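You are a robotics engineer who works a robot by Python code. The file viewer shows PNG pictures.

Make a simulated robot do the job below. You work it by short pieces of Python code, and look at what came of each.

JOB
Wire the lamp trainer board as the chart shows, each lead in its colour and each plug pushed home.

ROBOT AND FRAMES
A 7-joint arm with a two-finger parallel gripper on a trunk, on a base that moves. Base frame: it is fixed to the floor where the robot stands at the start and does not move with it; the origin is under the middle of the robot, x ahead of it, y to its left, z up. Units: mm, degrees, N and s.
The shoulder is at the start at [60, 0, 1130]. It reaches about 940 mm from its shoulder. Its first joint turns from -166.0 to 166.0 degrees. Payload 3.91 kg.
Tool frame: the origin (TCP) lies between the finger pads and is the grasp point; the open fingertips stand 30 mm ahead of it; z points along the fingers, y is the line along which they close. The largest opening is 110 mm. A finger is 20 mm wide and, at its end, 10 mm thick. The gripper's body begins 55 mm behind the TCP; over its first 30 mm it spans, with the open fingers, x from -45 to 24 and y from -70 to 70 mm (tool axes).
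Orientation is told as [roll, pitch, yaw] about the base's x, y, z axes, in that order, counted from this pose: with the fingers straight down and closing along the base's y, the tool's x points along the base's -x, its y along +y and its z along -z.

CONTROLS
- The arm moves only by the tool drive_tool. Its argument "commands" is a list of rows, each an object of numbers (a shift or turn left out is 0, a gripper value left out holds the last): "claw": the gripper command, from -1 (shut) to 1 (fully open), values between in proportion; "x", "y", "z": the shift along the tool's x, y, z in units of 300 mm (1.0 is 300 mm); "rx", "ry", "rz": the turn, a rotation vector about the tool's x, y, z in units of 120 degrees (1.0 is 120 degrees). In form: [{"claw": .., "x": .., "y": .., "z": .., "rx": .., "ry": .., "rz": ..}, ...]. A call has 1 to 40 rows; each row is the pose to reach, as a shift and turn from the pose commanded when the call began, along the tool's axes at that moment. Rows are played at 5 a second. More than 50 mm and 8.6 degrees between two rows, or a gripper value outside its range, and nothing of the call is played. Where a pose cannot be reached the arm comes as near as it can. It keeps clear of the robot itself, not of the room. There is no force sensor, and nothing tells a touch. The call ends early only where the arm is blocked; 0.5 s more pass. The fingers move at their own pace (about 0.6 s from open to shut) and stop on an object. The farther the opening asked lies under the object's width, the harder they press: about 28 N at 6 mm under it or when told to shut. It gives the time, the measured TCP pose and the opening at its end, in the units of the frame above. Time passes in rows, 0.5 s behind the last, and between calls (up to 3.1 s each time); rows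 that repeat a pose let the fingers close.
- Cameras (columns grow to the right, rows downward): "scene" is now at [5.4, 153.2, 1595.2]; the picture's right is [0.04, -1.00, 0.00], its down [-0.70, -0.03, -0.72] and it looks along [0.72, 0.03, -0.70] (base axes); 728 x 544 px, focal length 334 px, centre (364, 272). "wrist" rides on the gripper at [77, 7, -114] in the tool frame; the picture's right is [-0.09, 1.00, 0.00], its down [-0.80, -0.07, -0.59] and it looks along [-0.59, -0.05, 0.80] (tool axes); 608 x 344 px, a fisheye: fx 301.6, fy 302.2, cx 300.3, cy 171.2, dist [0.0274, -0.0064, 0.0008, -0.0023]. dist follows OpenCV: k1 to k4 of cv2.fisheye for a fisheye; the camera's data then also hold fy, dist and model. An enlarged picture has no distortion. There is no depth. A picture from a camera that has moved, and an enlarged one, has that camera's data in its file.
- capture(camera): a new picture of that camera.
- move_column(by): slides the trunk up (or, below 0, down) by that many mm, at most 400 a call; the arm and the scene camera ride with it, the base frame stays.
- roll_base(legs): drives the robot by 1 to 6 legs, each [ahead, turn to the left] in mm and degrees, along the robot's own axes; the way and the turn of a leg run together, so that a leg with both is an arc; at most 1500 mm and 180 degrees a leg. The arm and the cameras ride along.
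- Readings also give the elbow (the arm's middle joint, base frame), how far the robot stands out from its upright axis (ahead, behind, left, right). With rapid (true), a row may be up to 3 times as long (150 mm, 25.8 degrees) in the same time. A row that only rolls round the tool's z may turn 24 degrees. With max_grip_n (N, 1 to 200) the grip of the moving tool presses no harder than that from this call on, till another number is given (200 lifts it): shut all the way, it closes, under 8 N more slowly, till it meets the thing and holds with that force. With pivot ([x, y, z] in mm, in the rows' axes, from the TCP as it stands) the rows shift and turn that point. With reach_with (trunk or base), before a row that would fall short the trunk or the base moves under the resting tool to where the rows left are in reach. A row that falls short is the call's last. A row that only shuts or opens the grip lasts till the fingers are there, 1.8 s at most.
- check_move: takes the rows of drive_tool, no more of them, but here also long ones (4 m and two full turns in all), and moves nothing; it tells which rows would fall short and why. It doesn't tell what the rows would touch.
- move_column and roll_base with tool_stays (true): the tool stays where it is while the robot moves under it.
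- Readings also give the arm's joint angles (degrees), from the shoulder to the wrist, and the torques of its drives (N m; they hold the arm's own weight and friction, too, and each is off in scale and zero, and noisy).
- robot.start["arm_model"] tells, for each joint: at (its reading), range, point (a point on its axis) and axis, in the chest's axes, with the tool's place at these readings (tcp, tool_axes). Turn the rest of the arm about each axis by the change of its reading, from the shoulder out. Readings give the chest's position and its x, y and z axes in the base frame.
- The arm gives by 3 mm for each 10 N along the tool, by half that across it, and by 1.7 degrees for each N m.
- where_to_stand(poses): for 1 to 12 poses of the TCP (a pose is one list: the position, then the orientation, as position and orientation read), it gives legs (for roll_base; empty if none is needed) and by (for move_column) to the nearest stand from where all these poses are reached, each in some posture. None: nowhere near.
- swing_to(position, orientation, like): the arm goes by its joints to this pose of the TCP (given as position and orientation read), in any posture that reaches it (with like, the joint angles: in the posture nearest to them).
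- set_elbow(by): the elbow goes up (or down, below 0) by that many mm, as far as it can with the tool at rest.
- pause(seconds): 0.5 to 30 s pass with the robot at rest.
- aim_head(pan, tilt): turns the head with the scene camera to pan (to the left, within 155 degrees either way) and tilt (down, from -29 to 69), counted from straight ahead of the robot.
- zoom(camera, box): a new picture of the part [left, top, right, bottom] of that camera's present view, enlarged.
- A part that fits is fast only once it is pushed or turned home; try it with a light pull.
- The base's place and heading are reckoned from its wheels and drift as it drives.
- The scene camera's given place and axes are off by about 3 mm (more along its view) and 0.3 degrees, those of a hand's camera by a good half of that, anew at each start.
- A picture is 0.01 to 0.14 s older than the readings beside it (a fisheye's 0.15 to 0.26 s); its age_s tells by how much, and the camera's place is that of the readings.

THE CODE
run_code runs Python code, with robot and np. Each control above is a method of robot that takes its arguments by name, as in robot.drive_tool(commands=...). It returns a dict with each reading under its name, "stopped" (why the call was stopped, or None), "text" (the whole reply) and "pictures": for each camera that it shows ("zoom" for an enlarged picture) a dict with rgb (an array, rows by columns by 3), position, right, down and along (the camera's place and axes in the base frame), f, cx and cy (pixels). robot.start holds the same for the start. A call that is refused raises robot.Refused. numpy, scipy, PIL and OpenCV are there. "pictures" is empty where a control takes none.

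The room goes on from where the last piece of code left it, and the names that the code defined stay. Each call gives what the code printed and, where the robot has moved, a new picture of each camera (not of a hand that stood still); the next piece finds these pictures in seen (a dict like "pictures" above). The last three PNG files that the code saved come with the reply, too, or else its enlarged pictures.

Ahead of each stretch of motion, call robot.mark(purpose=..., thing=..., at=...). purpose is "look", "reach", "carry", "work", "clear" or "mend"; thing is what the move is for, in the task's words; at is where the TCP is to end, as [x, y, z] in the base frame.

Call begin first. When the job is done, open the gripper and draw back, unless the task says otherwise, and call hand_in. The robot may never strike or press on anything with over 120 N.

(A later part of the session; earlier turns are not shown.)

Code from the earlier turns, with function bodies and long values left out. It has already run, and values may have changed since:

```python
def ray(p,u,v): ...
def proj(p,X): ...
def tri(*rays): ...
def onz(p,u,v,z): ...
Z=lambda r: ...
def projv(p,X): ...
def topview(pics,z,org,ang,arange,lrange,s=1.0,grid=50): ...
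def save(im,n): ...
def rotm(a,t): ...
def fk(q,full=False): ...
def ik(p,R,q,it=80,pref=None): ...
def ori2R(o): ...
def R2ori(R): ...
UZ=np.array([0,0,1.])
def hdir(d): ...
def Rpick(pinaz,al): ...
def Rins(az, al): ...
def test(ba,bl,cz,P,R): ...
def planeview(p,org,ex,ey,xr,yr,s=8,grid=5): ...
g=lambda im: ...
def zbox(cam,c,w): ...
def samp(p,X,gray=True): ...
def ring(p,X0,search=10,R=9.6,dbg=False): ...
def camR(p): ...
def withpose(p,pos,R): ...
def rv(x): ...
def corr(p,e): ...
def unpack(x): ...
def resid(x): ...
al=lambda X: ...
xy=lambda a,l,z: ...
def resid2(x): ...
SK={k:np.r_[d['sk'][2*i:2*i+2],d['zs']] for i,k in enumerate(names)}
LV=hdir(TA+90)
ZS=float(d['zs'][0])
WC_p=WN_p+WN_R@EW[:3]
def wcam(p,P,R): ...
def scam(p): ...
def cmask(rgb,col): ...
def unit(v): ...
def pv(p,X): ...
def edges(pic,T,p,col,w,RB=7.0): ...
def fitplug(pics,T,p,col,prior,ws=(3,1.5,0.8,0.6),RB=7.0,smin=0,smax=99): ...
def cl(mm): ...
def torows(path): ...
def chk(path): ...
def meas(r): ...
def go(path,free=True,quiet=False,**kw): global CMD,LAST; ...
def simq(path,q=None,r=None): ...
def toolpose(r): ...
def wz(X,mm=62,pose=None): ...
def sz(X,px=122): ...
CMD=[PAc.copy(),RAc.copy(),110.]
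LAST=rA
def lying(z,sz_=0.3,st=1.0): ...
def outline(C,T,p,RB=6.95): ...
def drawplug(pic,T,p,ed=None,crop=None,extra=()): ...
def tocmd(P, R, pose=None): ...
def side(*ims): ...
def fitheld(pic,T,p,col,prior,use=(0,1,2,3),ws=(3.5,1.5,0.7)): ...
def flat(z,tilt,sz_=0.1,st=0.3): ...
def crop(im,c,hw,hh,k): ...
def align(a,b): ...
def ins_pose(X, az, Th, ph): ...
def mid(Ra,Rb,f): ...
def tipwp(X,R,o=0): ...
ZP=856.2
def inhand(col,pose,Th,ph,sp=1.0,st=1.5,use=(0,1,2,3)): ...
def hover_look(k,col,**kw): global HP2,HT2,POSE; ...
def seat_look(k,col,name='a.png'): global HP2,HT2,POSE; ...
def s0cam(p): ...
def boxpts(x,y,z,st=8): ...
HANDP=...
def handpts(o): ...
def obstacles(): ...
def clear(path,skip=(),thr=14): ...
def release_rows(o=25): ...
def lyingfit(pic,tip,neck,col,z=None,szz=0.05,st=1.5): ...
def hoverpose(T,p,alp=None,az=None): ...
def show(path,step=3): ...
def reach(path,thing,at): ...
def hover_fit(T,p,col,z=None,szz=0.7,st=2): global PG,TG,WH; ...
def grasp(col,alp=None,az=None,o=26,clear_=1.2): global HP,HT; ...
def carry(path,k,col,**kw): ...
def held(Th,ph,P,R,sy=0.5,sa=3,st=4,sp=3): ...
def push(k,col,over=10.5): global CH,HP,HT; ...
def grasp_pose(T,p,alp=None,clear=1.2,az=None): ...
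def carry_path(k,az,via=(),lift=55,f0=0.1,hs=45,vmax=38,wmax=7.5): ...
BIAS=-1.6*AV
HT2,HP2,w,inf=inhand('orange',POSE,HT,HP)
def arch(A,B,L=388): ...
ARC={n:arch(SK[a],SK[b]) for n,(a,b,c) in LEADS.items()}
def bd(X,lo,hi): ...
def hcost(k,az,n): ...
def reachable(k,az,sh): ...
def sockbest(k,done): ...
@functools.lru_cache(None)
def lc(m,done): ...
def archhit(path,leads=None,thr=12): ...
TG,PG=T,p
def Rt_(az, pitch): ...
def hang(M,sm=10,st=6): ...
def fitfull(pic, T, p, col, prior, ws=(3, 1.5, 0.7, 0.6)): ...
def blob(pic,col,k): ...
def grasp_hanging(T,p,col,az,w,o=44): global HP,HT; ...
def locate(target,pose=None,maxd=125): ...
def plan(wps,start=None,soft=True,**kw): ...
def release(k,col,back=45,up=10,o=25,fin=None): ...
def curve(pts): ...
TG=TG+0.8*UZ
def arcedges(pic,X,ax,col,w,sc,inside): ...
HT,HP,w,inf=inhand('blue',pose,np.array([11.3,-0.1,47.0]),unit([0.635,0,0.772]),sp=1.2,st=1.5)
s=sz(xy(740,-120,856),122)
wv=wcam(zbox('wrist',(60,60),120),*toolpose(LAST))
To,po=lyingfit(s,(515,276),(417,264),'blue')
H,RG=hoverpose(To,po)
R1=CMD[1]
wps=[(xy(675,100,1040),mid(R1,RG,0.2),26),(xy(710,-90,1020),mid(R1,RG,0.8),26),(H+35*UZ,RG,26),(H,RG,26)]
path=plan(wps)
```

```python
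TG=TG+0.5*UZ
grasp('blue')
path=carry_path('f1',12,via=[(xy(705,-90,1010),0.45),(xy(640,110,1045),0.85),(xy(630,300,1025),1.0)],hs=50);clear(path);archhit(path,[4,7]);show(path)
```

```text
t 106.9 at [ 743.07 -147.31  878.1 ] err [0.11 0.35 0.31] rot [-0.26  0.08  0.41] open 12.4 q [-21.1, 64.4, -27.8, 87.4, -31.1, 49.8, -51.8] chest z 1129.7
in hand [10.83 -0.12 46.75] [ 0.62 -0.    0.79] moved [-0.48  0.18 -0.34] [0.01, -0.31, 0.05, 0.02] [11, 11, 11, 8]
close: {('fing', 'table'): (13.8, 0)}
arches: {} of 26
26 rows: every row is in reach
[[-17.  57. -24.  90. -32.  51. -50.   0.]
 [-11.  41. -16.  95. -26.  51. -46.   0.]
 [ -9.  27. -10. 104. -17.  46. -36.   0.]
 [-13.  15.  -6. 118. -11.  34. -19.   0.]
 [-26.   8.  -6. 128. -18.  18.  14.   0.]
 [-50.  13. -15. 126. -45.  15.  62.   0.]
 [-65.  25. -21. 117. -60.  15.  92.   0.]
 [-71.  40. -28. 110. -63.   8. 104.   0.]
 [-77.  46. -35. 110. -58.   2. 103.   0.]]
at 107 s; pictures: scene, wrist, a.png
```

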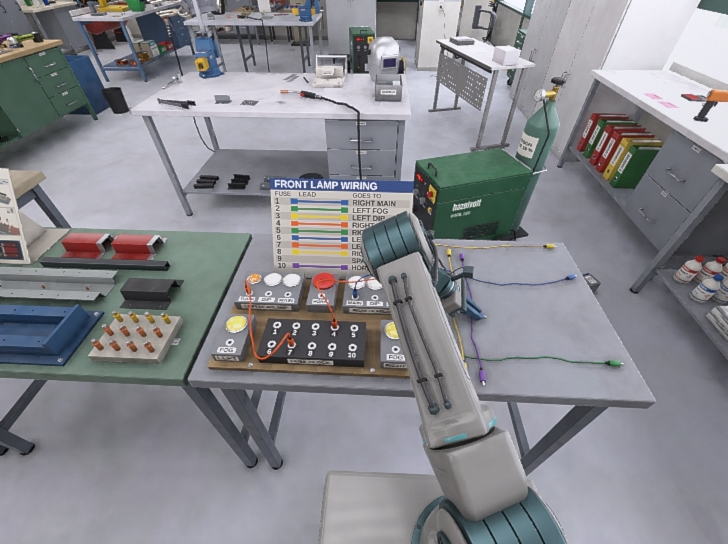

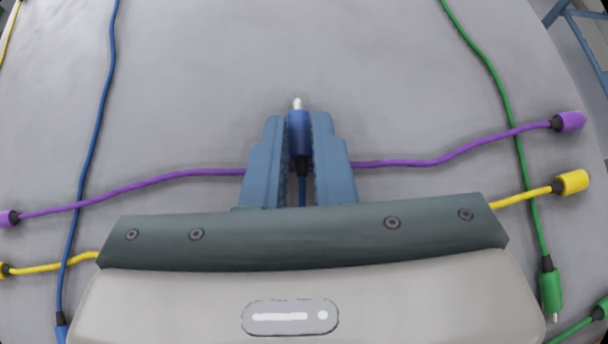

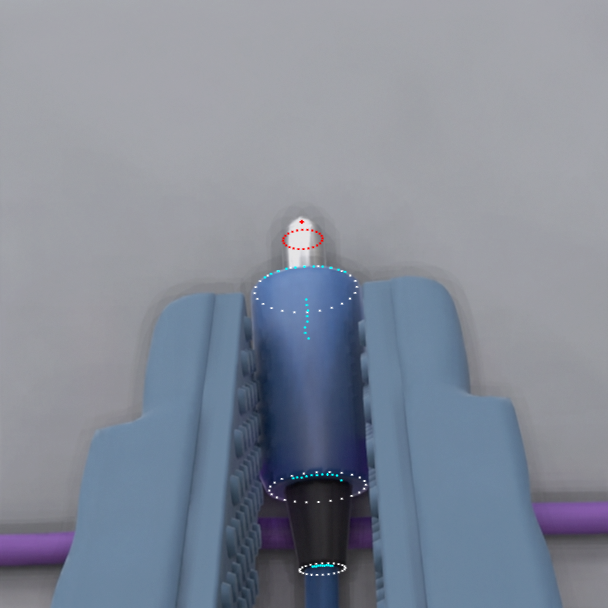

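```python
carry(path,'f1','blue')
```

```text
t 112.5 at [630.96 371.32 951.3 ] err [2.27 0.67 1.01] rot [ 0.03 -0.18 -0.21] open 12.4 q [-78.2, 47.0, -37.4, 109.9, -11.0, 1.2, 57.4] chest z 1129.6
rings [('f1', 9.49, 60), ('f2', 9.53, 60), ('f6', 9.49, 60), ('f3', 9.51, 60), ('f8', 9.49, 60), ('lfog', 9.45, 60)] fix [ 2.16  0.56 -1.09] [ 0.03  0.26 -0.01] rms 0.78
in hand [10.91 -0.1  46.73] [ 0.63 -0.    0.78] moved [ 0.08  0.01 -0.02] [-0.01, 0.12, -0.08, None] [11, 11, 11, 0]
tip - socket [2.71 1.2  7.86] tilt [-1.09 -0.15]
at 113 s; pictures: scene, wrist, a.png
```

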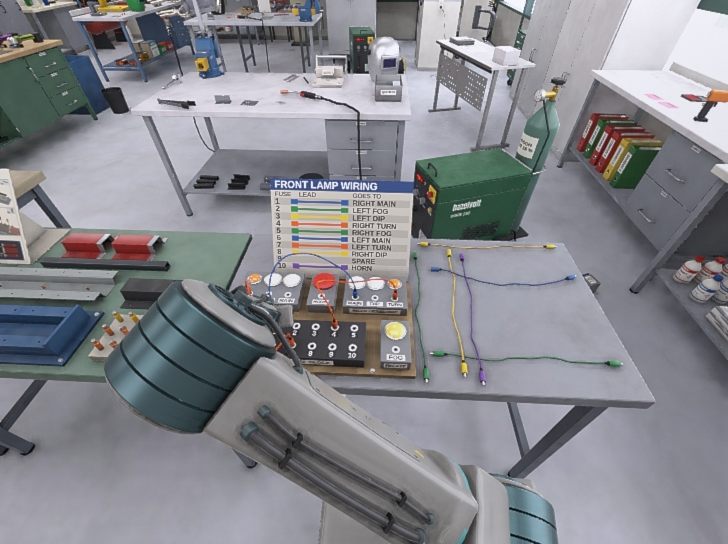

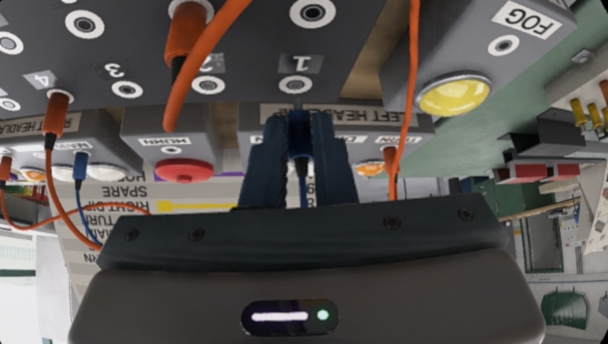

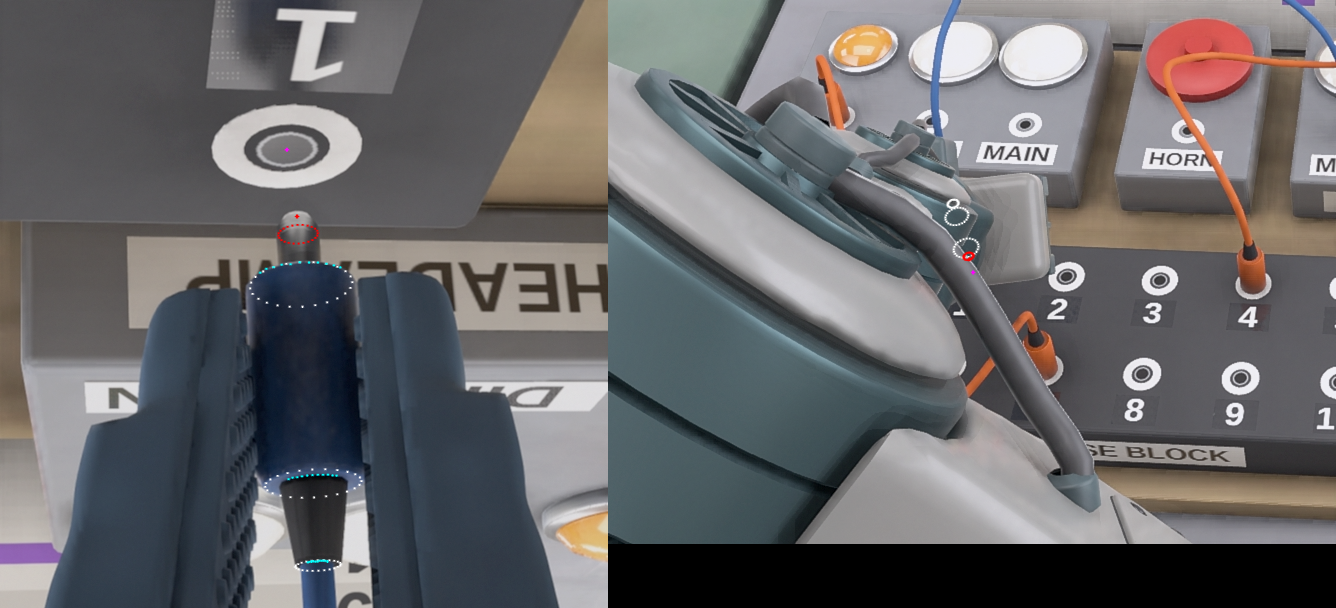

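```python
push('f1','blue')
```

```text
t 114.8 at [626.86 369.38 932.7 ] err [ 0.21 -0.27  9.97] rot [ 0.4  -1.17 -0.22] open 12.3 q [-79.6, 50.2, -38.6, 110.4, -9.4, -2.0, 58.4] chest z 1130.0
rings [('f6', 9.5, 60), ('f3', 9.5, 60), ('f8', 9.51, 60), ('lfog', 9.45, 60)] fix [ 2.66  0.95 -0.5 ] [0.06 0.14 0.04] rms 0.78
in hand [10.49 -0.1  47.44] [0.63 0.   0.77] moved [-0.42  0.    0.71] [0.0, 0.02, -0.01, None] [11, 11, 11, 0]
front face - socket [ 0.77  0.07 -0.49] tilt [-0.13  0.22] torques [0.15, -6.49, 0.7, 0.41, 0.11, 1.05, 0.0]
at 115 s; pictures: scene, wrist, a.png
```

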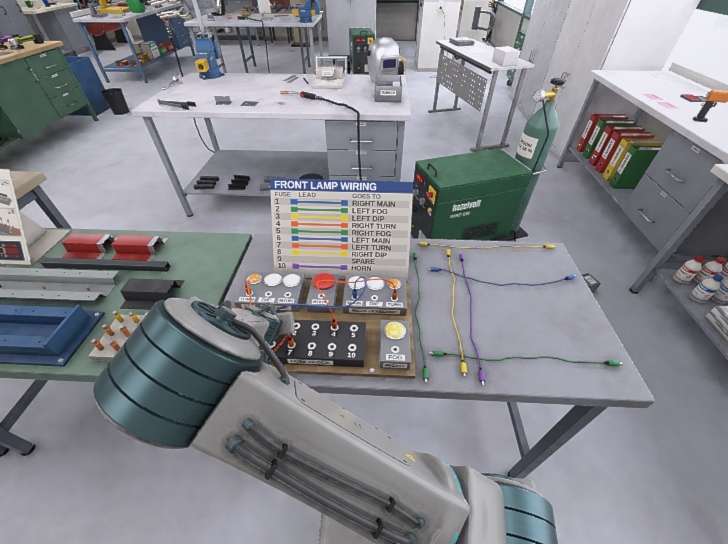

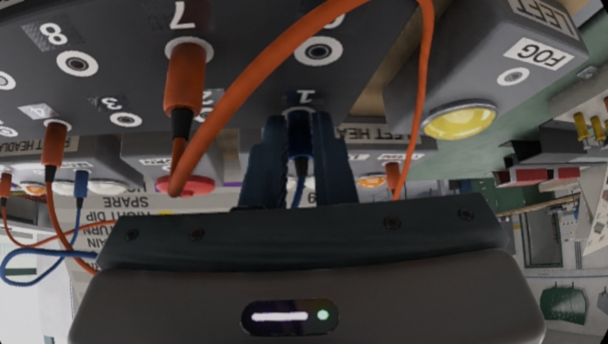

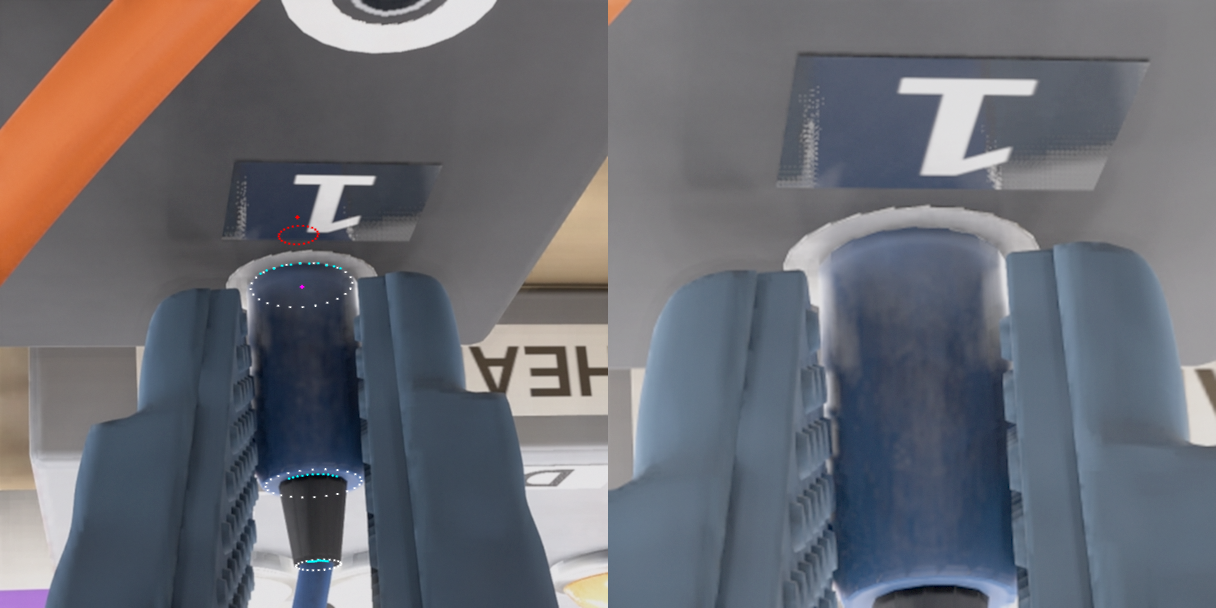

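```python
release('f1','blue')
s=sz(xy(680,220,920),200);save(s['rgb'],'b.png')
s2=sz(xy(570,-40,856),100);save(s2['rgb'],'c.png')
```

```text
t 117.5 at [600.09 362.25 977.9 ] err [ 0.58 -1.65 -0.73] rot [ 0.27 -0.18 -0.06] open 25.4 q [-84.1, 42.3, -41.2, 115.1, -10.0, 2.2, 56.8] chest z 1130.5
rings [('f6', 9.5, 60), ('f3', 9.52, 60), ('lmain', 9.47, 46), ('f8', 9.51, 60), ('lfog', 9.46, 60)] fix [3.12 0.98 0.32] [ 0.07  0.2  -0.07] rms 0.73
seated: face - socket [ 0.08 -0.02 -0.14] tilt [0.06 0.13] [0.02, 0.03, -0.02, 0.01]
at 118 s; pictures: scene, wrist, a.png, b.png, c.png
```

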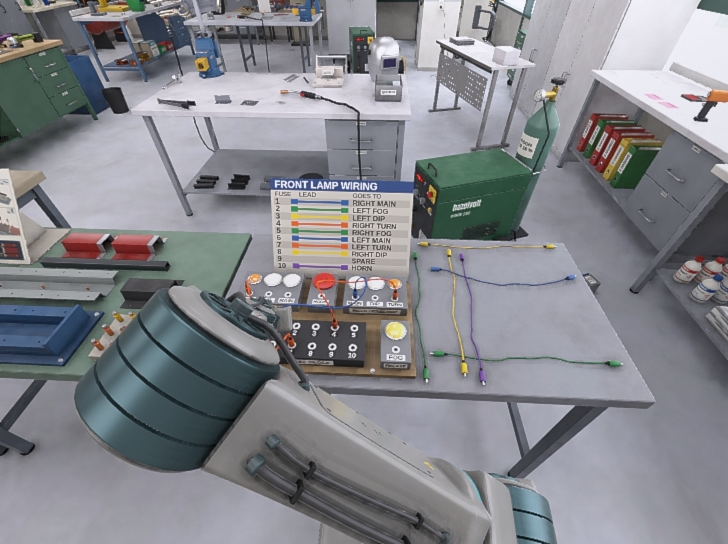

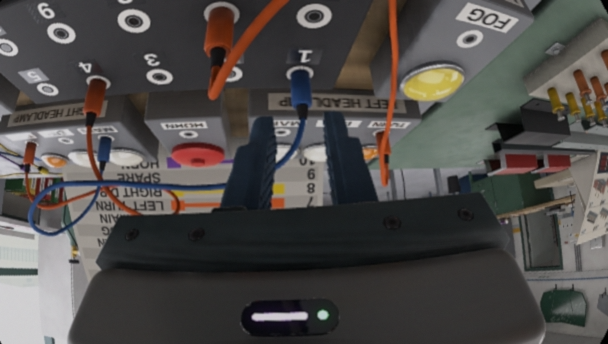

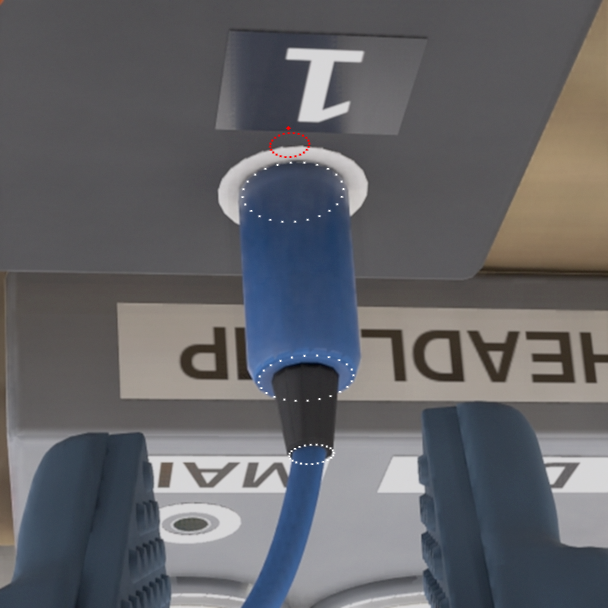

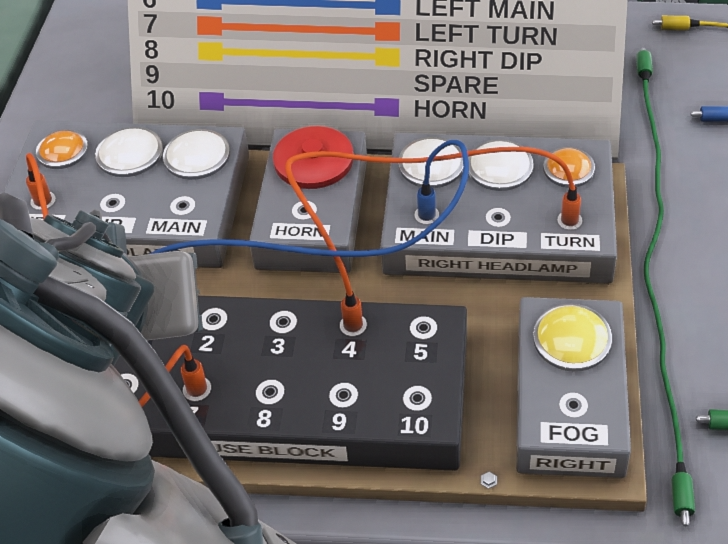

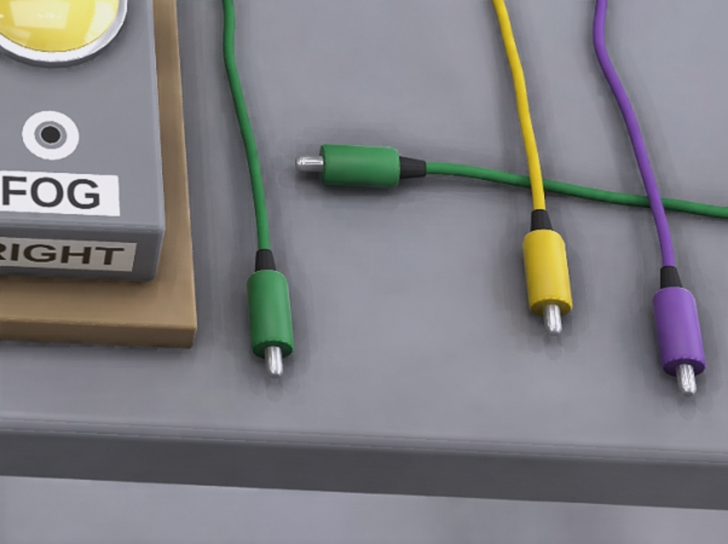

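```python
wv=wcam(seen['wrist'],*locate('f1'))
def trace(pa,ptsa,pb,polyb,zr=(880,1090)):
    B=np.array(polyb,float);B=np.vstack([np.linspace(a,b,20) for a,b in zip(B[:-1],B[1:])]);out=[]
    for uv in ptsa:
        zs=np.arange(*zr,2.);X=np.array([onz(pa,*uv,z) for z in zs]);U=pv(pb,X);d=np.linalg.norm(U[:,None]-B[None],axis=2).min(1);i=d.argmin();out.append(al(X[i]));print(uv,al(X[i]).round(),round(d[i],1))
    return out
_=trace(s,[(165,248),(200,243),(260,245),(330,253),(400,248),(450,215),(466,170),(455,143)],wv,[(225,186),(150,187),(100,184),(50,183),(32,200),(30,215),(45,233),(80,215)])
_=trace(s,[(330,245),(300,195),(290,168),(320,155),(400,160),(520,149)],wv,[(90,130),(97,175),(108,210),(150,215),(178,205),(172,190),(130,187),(80,190),(50,207),(35,200),(28,175)])
To,po=lyingfit(s2,(276,376),(264,251),'green')
for alp,yaw in((50,22),(46,22),(46,28)):
    azg=np.degrees(np.arctan2(po[1],po[0]))-yaw
    print(alp,yaw);clear([grasp_pose(To,po,alp,az=azg)+(36,)],thr=25)
```

```text
rings [('f6', 9.5, 60), ('f3', 9.52, 60), ('lmain', 9.47, 46), ('f8', 9.51, 60), ('lfog', 9.45, 60)] fix [3.12 0.99 0.32] [ 0.07  0.2  -0.07] rms 0.73
(165, 248) [640. 342. 988.] 32.0
(200, 243) [655. 324. 976.] 1.0
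(260, 245) [656. 283. 976.] 0.7
(330, 253) [ 630.  231. 1002.] 0.3
(400, 248) [643. 187. 994.] 0.7
(450, 215) [676. 156. 990.] 0.6
(466, 170) [ 707.  147. 1002.] 0.3
(455, 143) [750. 157. 984.] 0.5
(330, 245) [658. 236. 976.] 1.1
(300, 195) [711. 265. 966.] 1.1
(290, 168) [727. 274. 976.] 0.4
(320, 155) [762. 259. 954.] 0.6
(400, 160) [743. 196. 972.] 0.4
(520, 149) [758. 110. 972.] 0.3
plug [530.84  -5.96 855.45] [-1.    0.01 -0.03] 83 79 0.069
50 22
close: {('body', 'board'): (15.5, 0), ('body', 'rfog'): (6.4, 0), ('body', 'rdome'): (8.7, 0), ('fing', 'table'): (1.2, 0), ('fing', 'board'): (0.0, 0), ('fing', 'rfog'): (11.3, 0)}
46 22
close: {('body', 'board'): (21.5, 0), ('body', 'rfog'): (6.8, 0), ('body', 'rdome'): (8.3, 0), ('fing', 'table'): (1.2, 0), ('fing', 'board'): (0.0, 0), ('fing', 'rfog'): (11.3, 0)}
46 28
close: {('body', 'board'): (22.9, 0), ('body', 'rfog'): (15.8, 0), ('body', 'rdome'): (16.3, 0), ('fing', 'table'): (1.2, 0), ('fing', 'board'): (0.0, 0), ('fing', 'rfog'): (10.5, 0)}
at 118 s; pictures: 337_zoom.png, 338_zoom.png, 339_zoom.png
```

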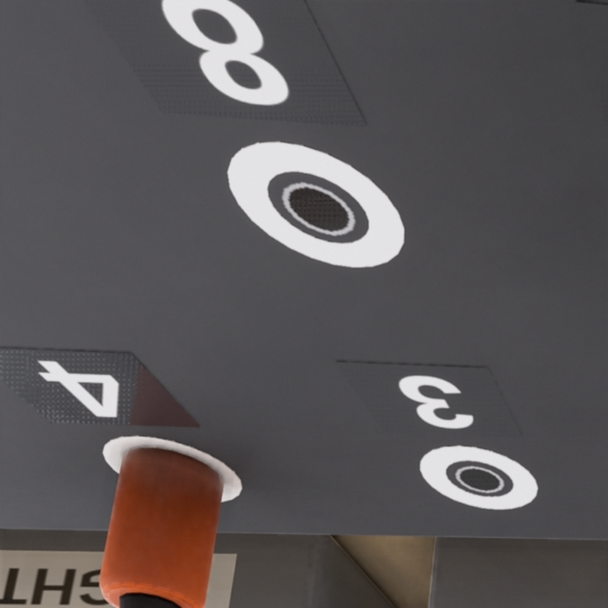

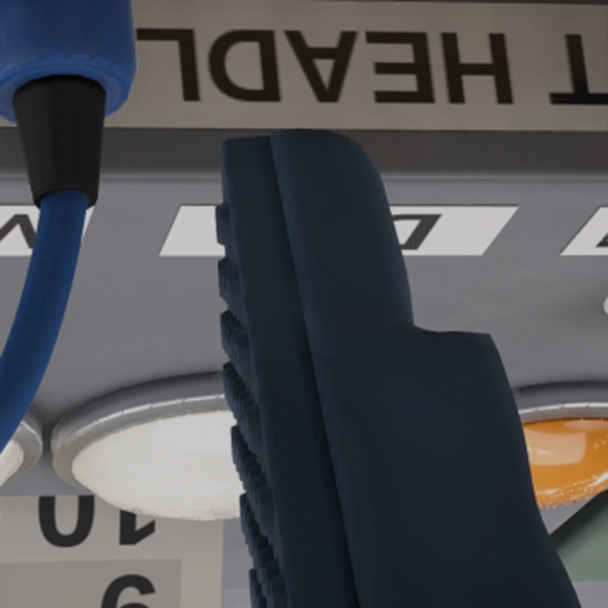

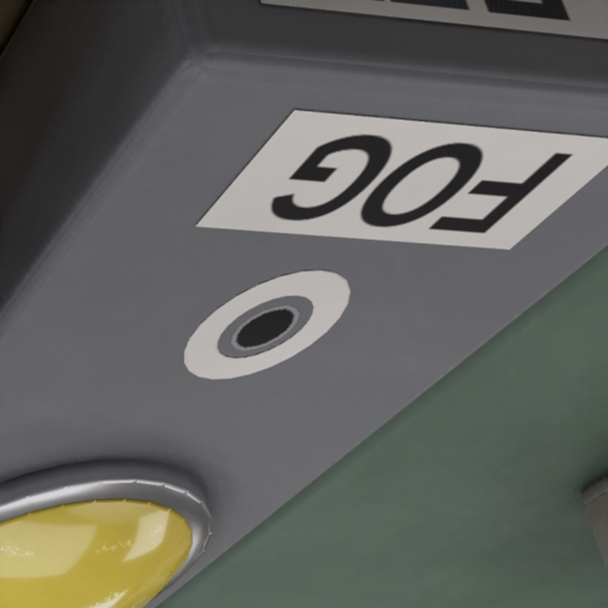

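```python
B_=onz(s2,193,346,ZP-7);print('corner foot',al(B_))
o_,d_=ray(s2,197,328);t=(B_-o_)[:2]@d_[:2]/(d_[:2]@d_[:2]);print('corner top',al(o_+t*d_))
print('fog box right edge',al(onz(s2,165,228,ZS)),al(onz(s2,153,5,ZS)))
ARC[1]=curve([(650,375,935),(652,362,965),(655,324,978),(650,280,982),(638,230,992),(645,187,994),(676,156,992),(712,147,1000),(750,157,984),(756,180,935)])
ARC[4]=curve([(650,225,935),(660,236,972),(711,265,968),(735,274,972),(760,255,960),(750,196,970),(758,110,972),(756,70,935)])
HANDP['body']=np.vstack([boxpts((-24,24),(-64,64),(-112,-55)),boxpts((-45,-24),(-21,21),(-112,-55))])
azp=np.degrees(np.arctan2(po[1],po[0]))
for alp,yaw in((44,12),(42,10)):
    G,RG=grasp_pose(To,po,alp,az=azp-yaw);G=G-2.0*LV
    X=handpts(24)['fing']@RG.T+G;X=np.array([al(x) for x in X]);print(alp,yaw,'finger max l below 863:',X[X[:,2]<863][:,1].max());clear([(G,RG,24)],thr=25)
```

```text
corner foot [544.14  19.37 849.2 ]
corner top [544.13  19.34 861.36]
fog box right edge [558.57  32.82 898.79] [646.31  32.55 898.79]
44 12 finger max l below 863: 14.459439950754842
close: {('body', 'rfog'): (3.0, 0), ('body', 'rdome'): (0.1, 0), ('fing', 'table'): (1.2, 0), ('fing', 'board'): (2.1, 0), ('fing', 'rfog'): (16.1, 0)}
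42 10 finger max l below 863: 14.419200050739619
close: {('body', 'rfog'): (5.4, 0), ('body', 'rdome'): (0.0, 0), ('fing', 'table'): (1.2, 0), ('fing', 'board'): (1.9, 0), ('fing', 'rfog'): (15.3, 0)}
at 118 s; pictures: none, as the robot has not moved
```

```python
H,RG=hoverpose(To,po,44,az=azp-16);H=H-2*LV;R1=CMD[1]
wps=[(xy(570,330,1030),mid(R1,RG,0.08),26),(xy(570,110,1050),mid(R1,RG,0.55),26),(H+45*UZ-8*LV,RG,26),(H,RG,26)]
path=plan(wps);clear(path);archhit(path);show(path)
r=reach(path,'green lead, first plug',grasp_pose(To,po,44,az=azp-16)[0])
inf=hover_fit(To,po,'green')
w=wz(To-25*po+10*LV,120);pts=[xy(a,19.3,861.3) for a in(544,560,580,600)]
save(side(drawplug(w,TG,PG,extra=pts),sz(xy(600,0,880),100)['rgb']),'b.png')
```

```text
close: {}
arches: {} of 17
17 rows: every row is in reach
[[-84.  34. -40. 118. -13.   8.  57.   0.]
 [-47.  18. -11. 122.  -3.  26.  36.   0.]
 [-22.  16.  -6. 121.  12.  46.  12.   0.]
 [ -7.  29.  -8. 111.  13.  68.   2.   0.]
 [  1.  46.  -6. 101.  12.  77.   4.   0.]
 [  2.  49.  -3. 101.  11.  74.   5.   0.]]
t 121.2 at [581.62 -16.08 920.3 ] err [ 0.28  0.23 -0.71] rot [-0.01  0.21  0.  ] open 25.4 q [-9.2, 50.5, -17.9, 100.6, 20.4, 76.9, -4.1] chest z 1130.1
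hover fit [528.42  -6.49 852.9 ] [-1.   -0.   -0.03] 79 50 0.054
at 121 s; pictures: scene, wrist, a.png, b.png
```

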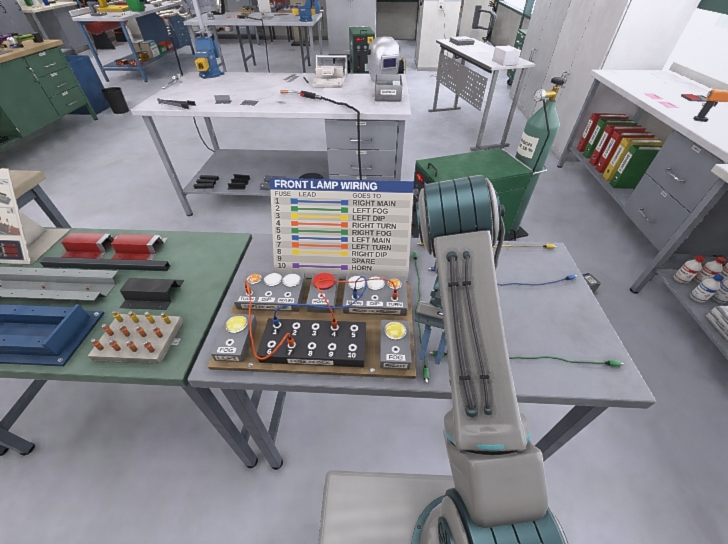

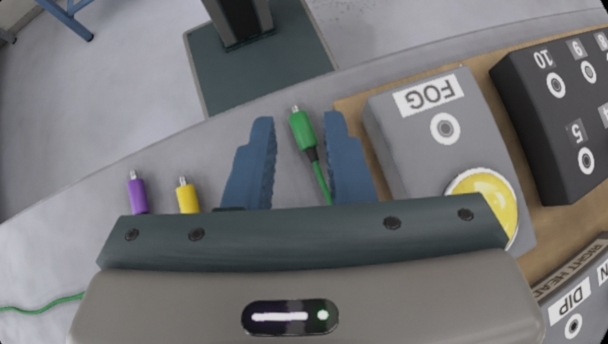

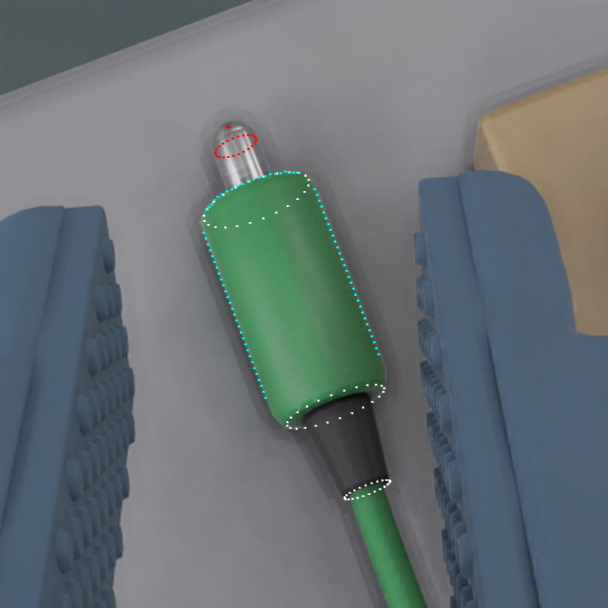

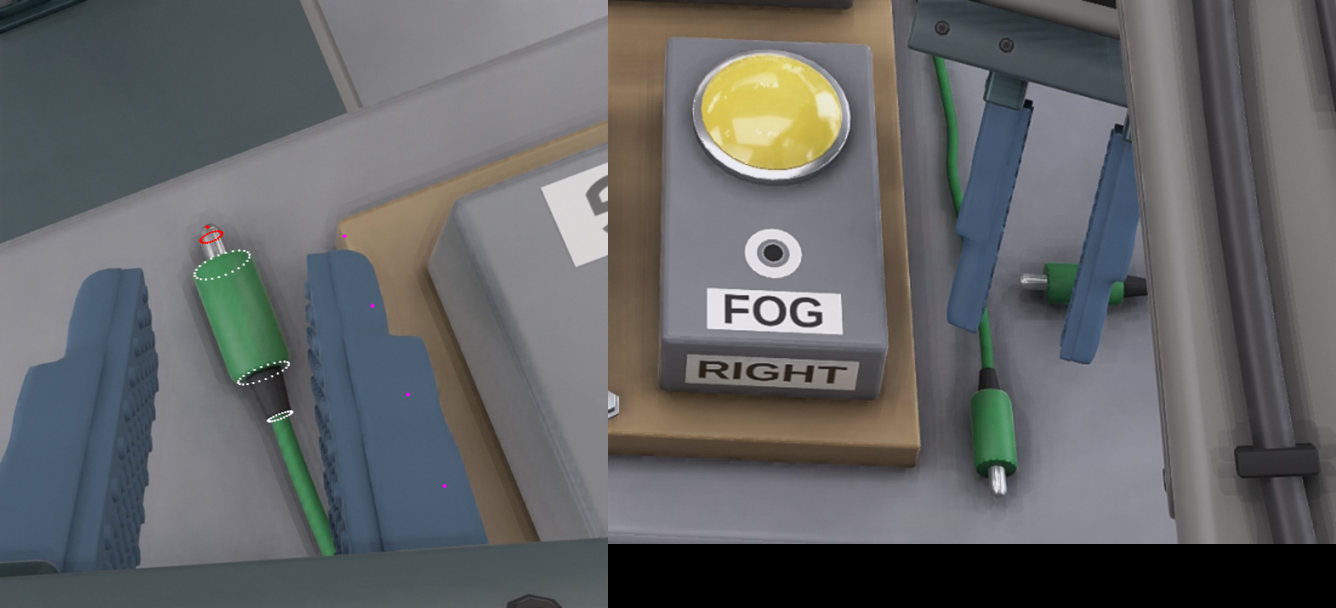

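```python
lib16=r'''
def hover_fit(T,p,col,z=None,szz=0.35,st=1.2):
    global TG,PG,WH
    z=ZP-0.4 if z is None else z
    w=wz(T-22*p,66);WH=w
    T,p,inf=fitplug([w],T,p,col,lying(z,0.1,st),ws=(6,3,1.5,0.8))
    T,p,inf=fitfull(w,T,p,col,lying(z,szz,st),ws=(1.5,0.7,0.6));print('hover fit',al(T),al(p),inf['res'],inf['n']);TG,PG=T,p
    save(drawplug(w,T,p,inf['ed'][0]),'a.png');return inf
def grasp(col,alp=None,az=None,o=26,clear_=1.2,off=0):
    global HT,HP
    T,p=TG,PG;G,RG=grasp_pose(T,p,alp,clear_,az);Gc,RGc=tocmd(G+off,RG)
    r=go(plan([(Gc+6*UZ,RGc,o),(Gc,RGc,o)],vmax=30,vend=6,soft=False)+[(Gc,RGc,0)])
    Th,ph=RG.T@(T-G),RG.T@p
    if az is not None:
        m=Th-22.5*ph;ph[1]=0;ph=unit(ph);Th=m+22.5*ph
    Th[1]=-0.1
    HT,HP,w,inf=inhand(col,toolpose(r),Th,ph,sp=1.0,st=1.5)
    P,R=toolpose(r);save(drawplug(w,P+R@HT,R@HP,inf['ed'][0]),'a.png')
'''
exec(lib16)
inf=hover_fit(TG,PG,'green')
assert abs((TG-22*PG)[2]-855.5)<1.5
azp=np.degrees(np.arctan2(PG[1],PG[0]))
grasp('green',44,az=azp-16,off=-1.5*LV)
```

```text
hover fit [528.64  -6.6  853.29] [-1.    0.   -0.05] [0.03, -0.03, -0.01, 0.22] [11, 11, 11, 58]
t 122.8 at [570.28 -14.37 877.9 ] err [ 0.66 -0.61  0.23] rot [ 0.   -0.06 -0.29] open 12.5 q [-9.3, 54.8, -17.5, 102.0, 22.5, 71.5, -6.0] chest z 1129.9
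in hand [15.69 -0.06 46.98] [0.69 0.   0.72] moved [2.14 0.04 0.64] [0.01, 0.02, -0.03, -0.08] [11, 11, 11, 17]
at 123 s; pictures: scene, wrist, a.png
```

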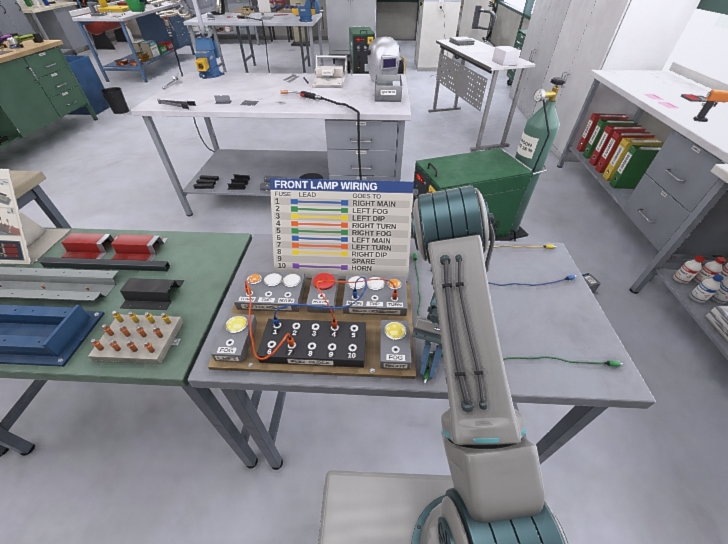

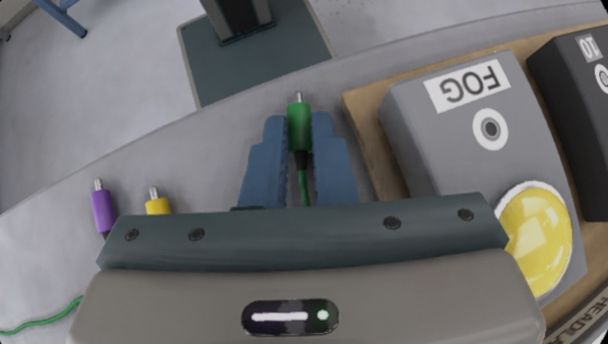

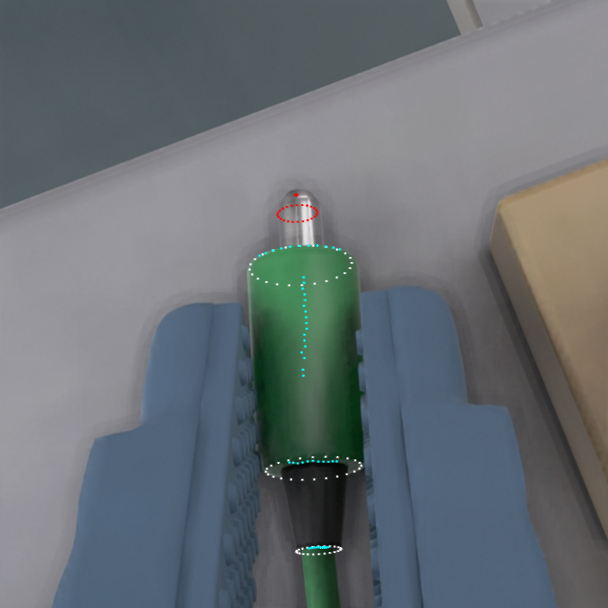

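```python
lib17=r'''
def hang_path(k,az,top,via):
    a0=np.degrees(np.arctan2(*(-al(CMD[1][:,0]))[1::-1]));p0=-np.degrees(np.arccos(-CMD[1][2,2]))
    S=SK[k]+BIAS;Ph,Rh=ins_pose(S+8*UZ,az,HT,HP);P0=CMD[0]
    wps=[(P0+60*UZ,Rt_(a0,p0+4),0),(0.5*(P0+xy(*top[0]))+30*UZ,Rt_(0.6*a0+0.4*top[1],p0*0.45),0),(xy(*top[0]),Rt_(top[1],-5),0)]
    wps+=[(xy(*X),Rt_(a,p),0) for X,a,p in via]+[tipwp(S+42*UZ,Rh),(Ph,Rh,0)]
    return plan(wps,vmax=38,wmax=7)
'''
exec(lib17)
path=hang_path('lfog',-45,((530,-40,1280),-40),[((462,110,1285),-62,0),((448,330,1215),-70,0),((445,445,1105),-68,8),((520,490,1020),-55,32)]);clear(path);archhit(path);show(path)
carry(path,'lfog','green')
```

```text
close: {('body', 'rdome'): (8.0, 0), ('fing', 'table'): (13.1, 0), ('fing', 'board'): (10.5, 0)}
arches: {} of 37
37 rows: every row is in reach
[[ -8.  52. -16. 103.  21.  71.  -4.   0.]
 [ -7.  35. -14. 111.  16.  70.   3.   0.]
 [ -7.  14. -13. 116.  10.  70.  14.   0.]
 [ -5.   1. -10. 111.   6.  79.  26.   0.]
 [ -4. -10.  -4. 110.   2.  83.  47.   0.]
 [-10. -15.   9. 114.   3.  81.  77.   0.]
 [-18.  -8.  19. 109.   3.  78. 102.   0.]
 [-32.   5.  21. 103.  -2.  72. 123.   0.]
 [-50.  19.  12.  95.  -7.  69. 134.   0.]
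 [-67.  35.  -2.  84.  -9.  70. 135.   0.]
 [-73.  54. -13.  64. -16.  79. 125.   0.]
 [-74.  65. -19.  56. -24.  78. 118.   0.]
 [-74.  67. -20.  55. -23.  76. 118.   0.]]
t 130.7 at [574.66 496.32 953.1 ] err [-1.    1.59  1.49] rot [-0.17 -0.05 -0.14] open 12.4 q [-65.1, 65.6, 0.5, 56.0, -41.3, 80.5, 126.4] chest z 1129.5
rings [('lfog', 9.41, 60), ('f6', 9.52, 60)] fix [ 3.05  1.18 -1.44] [0.23 0.04 0.08] rms 0.61
in hand [15.83 -0.14 46.84] [ 0.7  -0.    0.71] moved [ 0.15 -0.09 -0.14] [-0.01, 0.06, -0.03, 0.13] [11, 11, 11, 6]
tip - socket [0.24 2.89 8.04] tilt [-0.62  0.55]
at 133 s; pictures: scene, wrist, a.png
```

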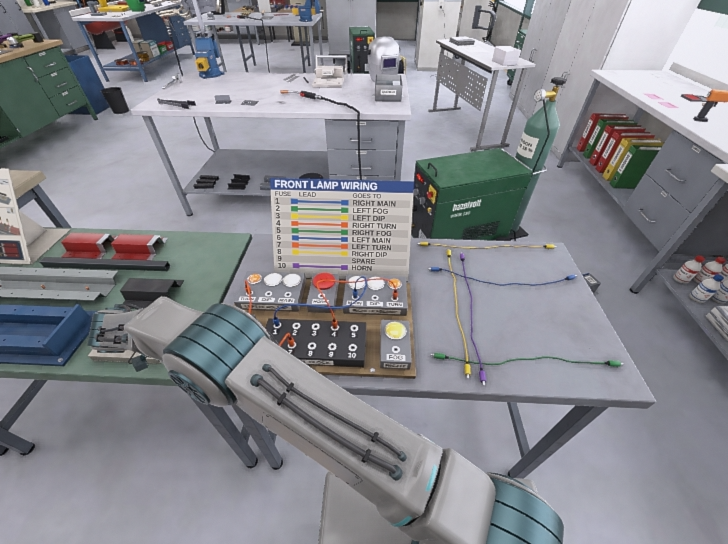

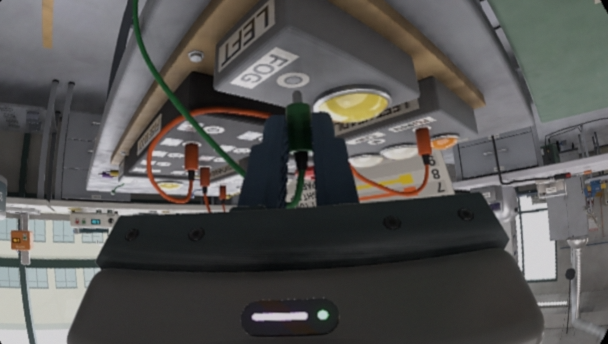

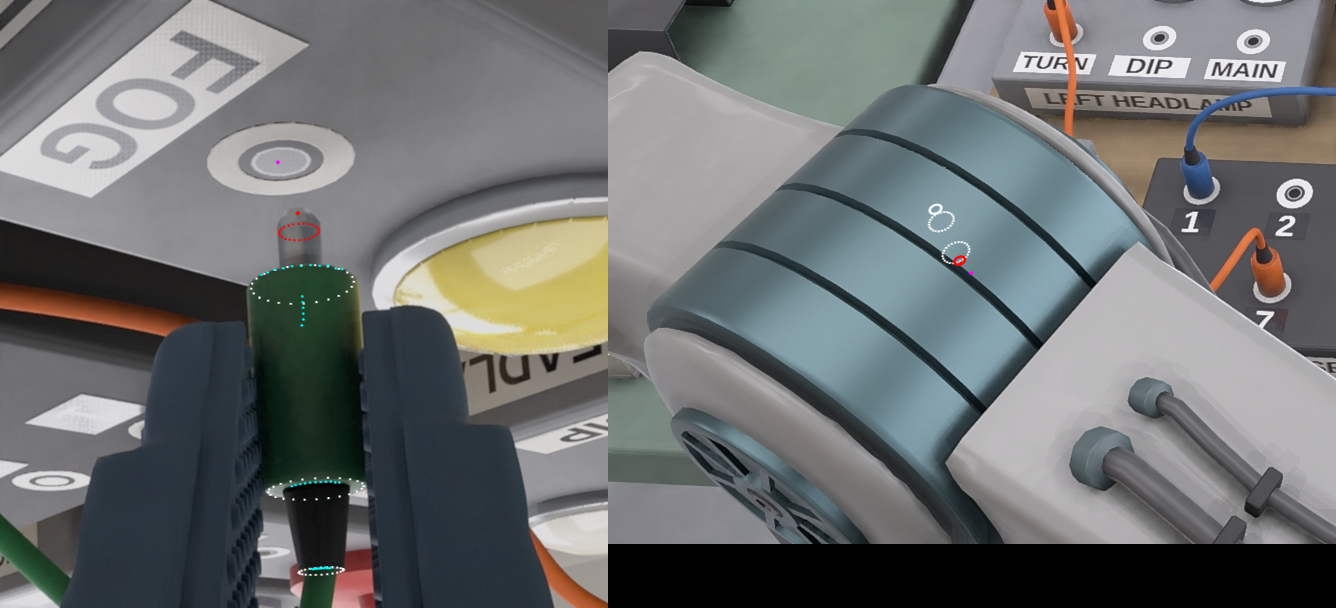

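```python
hover_look('lfog','green')
```

```text
rings [('lfog', 9.54, 60)] fix [ 2.42  1.5  -1.22] [-0.02 -0.04  0.01] rms 0.42
in hand [15.86 -0.14 46.82] [ 0.7  -0.    0.71] moved [ 0.17 -0.08 -0.16] [-0.01, 0.06, -0.03, 0.13] [11, 11, 11, 5]
tip - socket [-0.38  3.02  8.34] tilt [-0.62  0.39]
at 134 s; pictures: a.png
```

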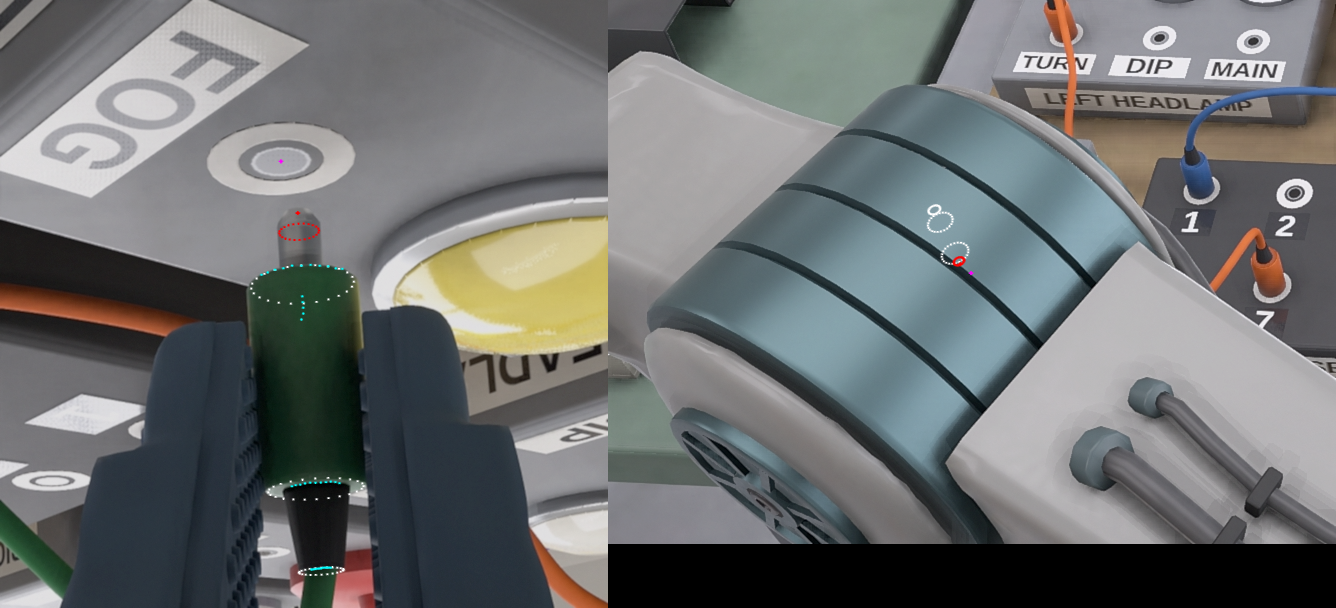

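```python
lib18=r'''
_hl=hover_look
def hover_look(k,col,**kw):
    robot.capture(camera='wrist');_hl(k,col,**kw)
_push=push
def push(k,col,over=10.5):
    global HT2
    HT2=HT2+0.6*unit(WC_p-HT2);_push(k,col,over)
'''
exec(lib18)
push('lfog','green')
```

```text
t 135.9 at [574.63 492.96 933.9 ] err [-1.47  1.18 10.43] rot [-0.21 -0.93  0.26] open 12.4 q [-64.7, 67.4, 1.4, 56.0, -43.0, 79.7, 128.4] chest z 1129.2
rings [] fix [0. 0. 0.] [0. 0. 0.] rms 0.0
in hand [15.29 -0.11 46.55] [ 0.71 -0.    0.71] moved [-0.79 -0.    0.28] [0.01, 0.02, -0.02, 0.22] [11, 11, 11, 4]
front face - socket [-1.86 -2.06  0.7 ] tilt [-0.15  0.75] torques [1.98, -10.41, 0.67, -2.57, 1.24, -2.77, -0.07]
at 138 s; pictures: scene, wrist, a.png
```

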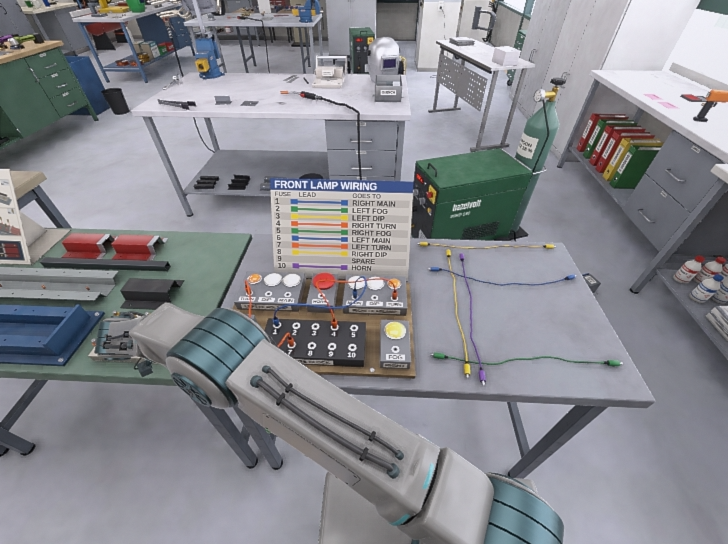

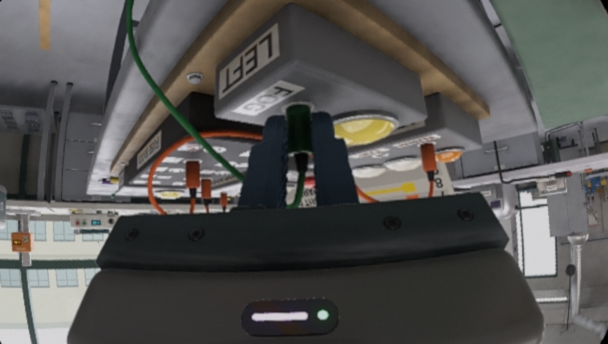

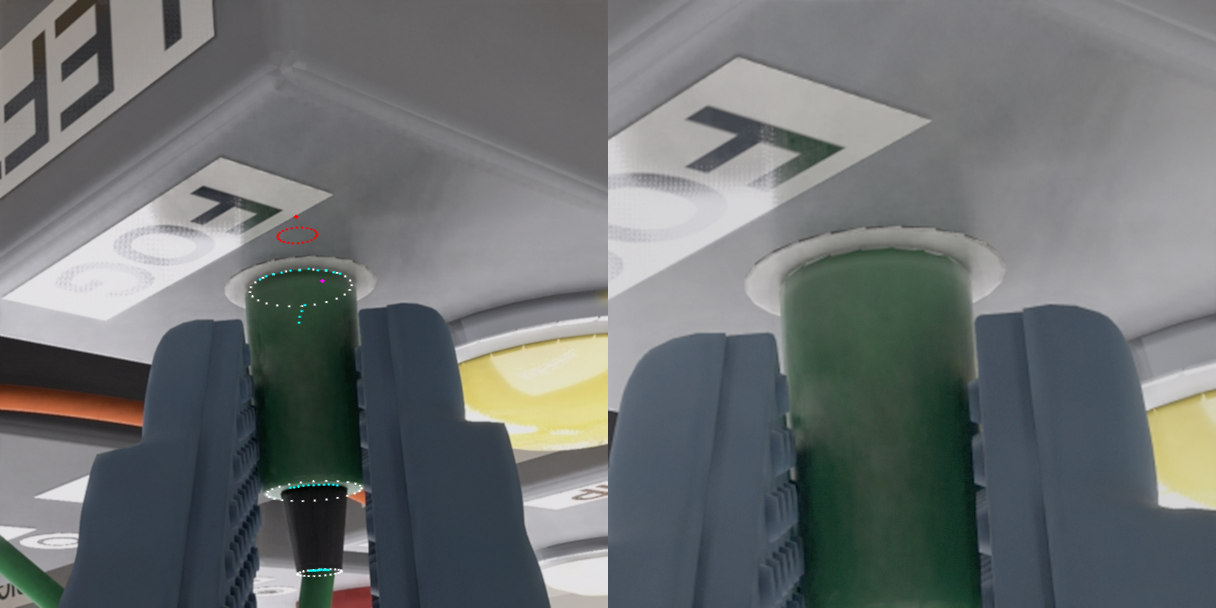

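```python
r=go([(CMD[0]-2.5*UZ,CMD[1],0),(CMD[0]-4.5*UZ,CMD[1],0)],free=False)
robot.capture(camera='wrist');seat_look('lfog','green')
```

```text
t 138.2 at [572.99 494.21 933.4 ] err [-3.11  2.43 14.43] rot [-0.3  -1.12  0.13] open 12.4 q [-64.9, 67.7, 1.3, 55.8, -43.1, 79.8, 128.4] chest z 1129.0
rings [] fix [0. 0. 0.] [0. 0. 0.] rms 0.0
in hand [14.68 -0.12 46.61] [ 0.7  -0.    0.71] moved [-1.4  -0.01  0.35] [-0.0, -0.01, -0.01, 0.13] [11, 11, 11, 3]
front face - socket [-3.17 -1.17  0.66] tilt [0.5  0.17] torques [2.54, -6.18, 1.36, -0.17, 1.68, -3.5, 0.03]
at 138 s; pictures: scene, wrist, a.png
```

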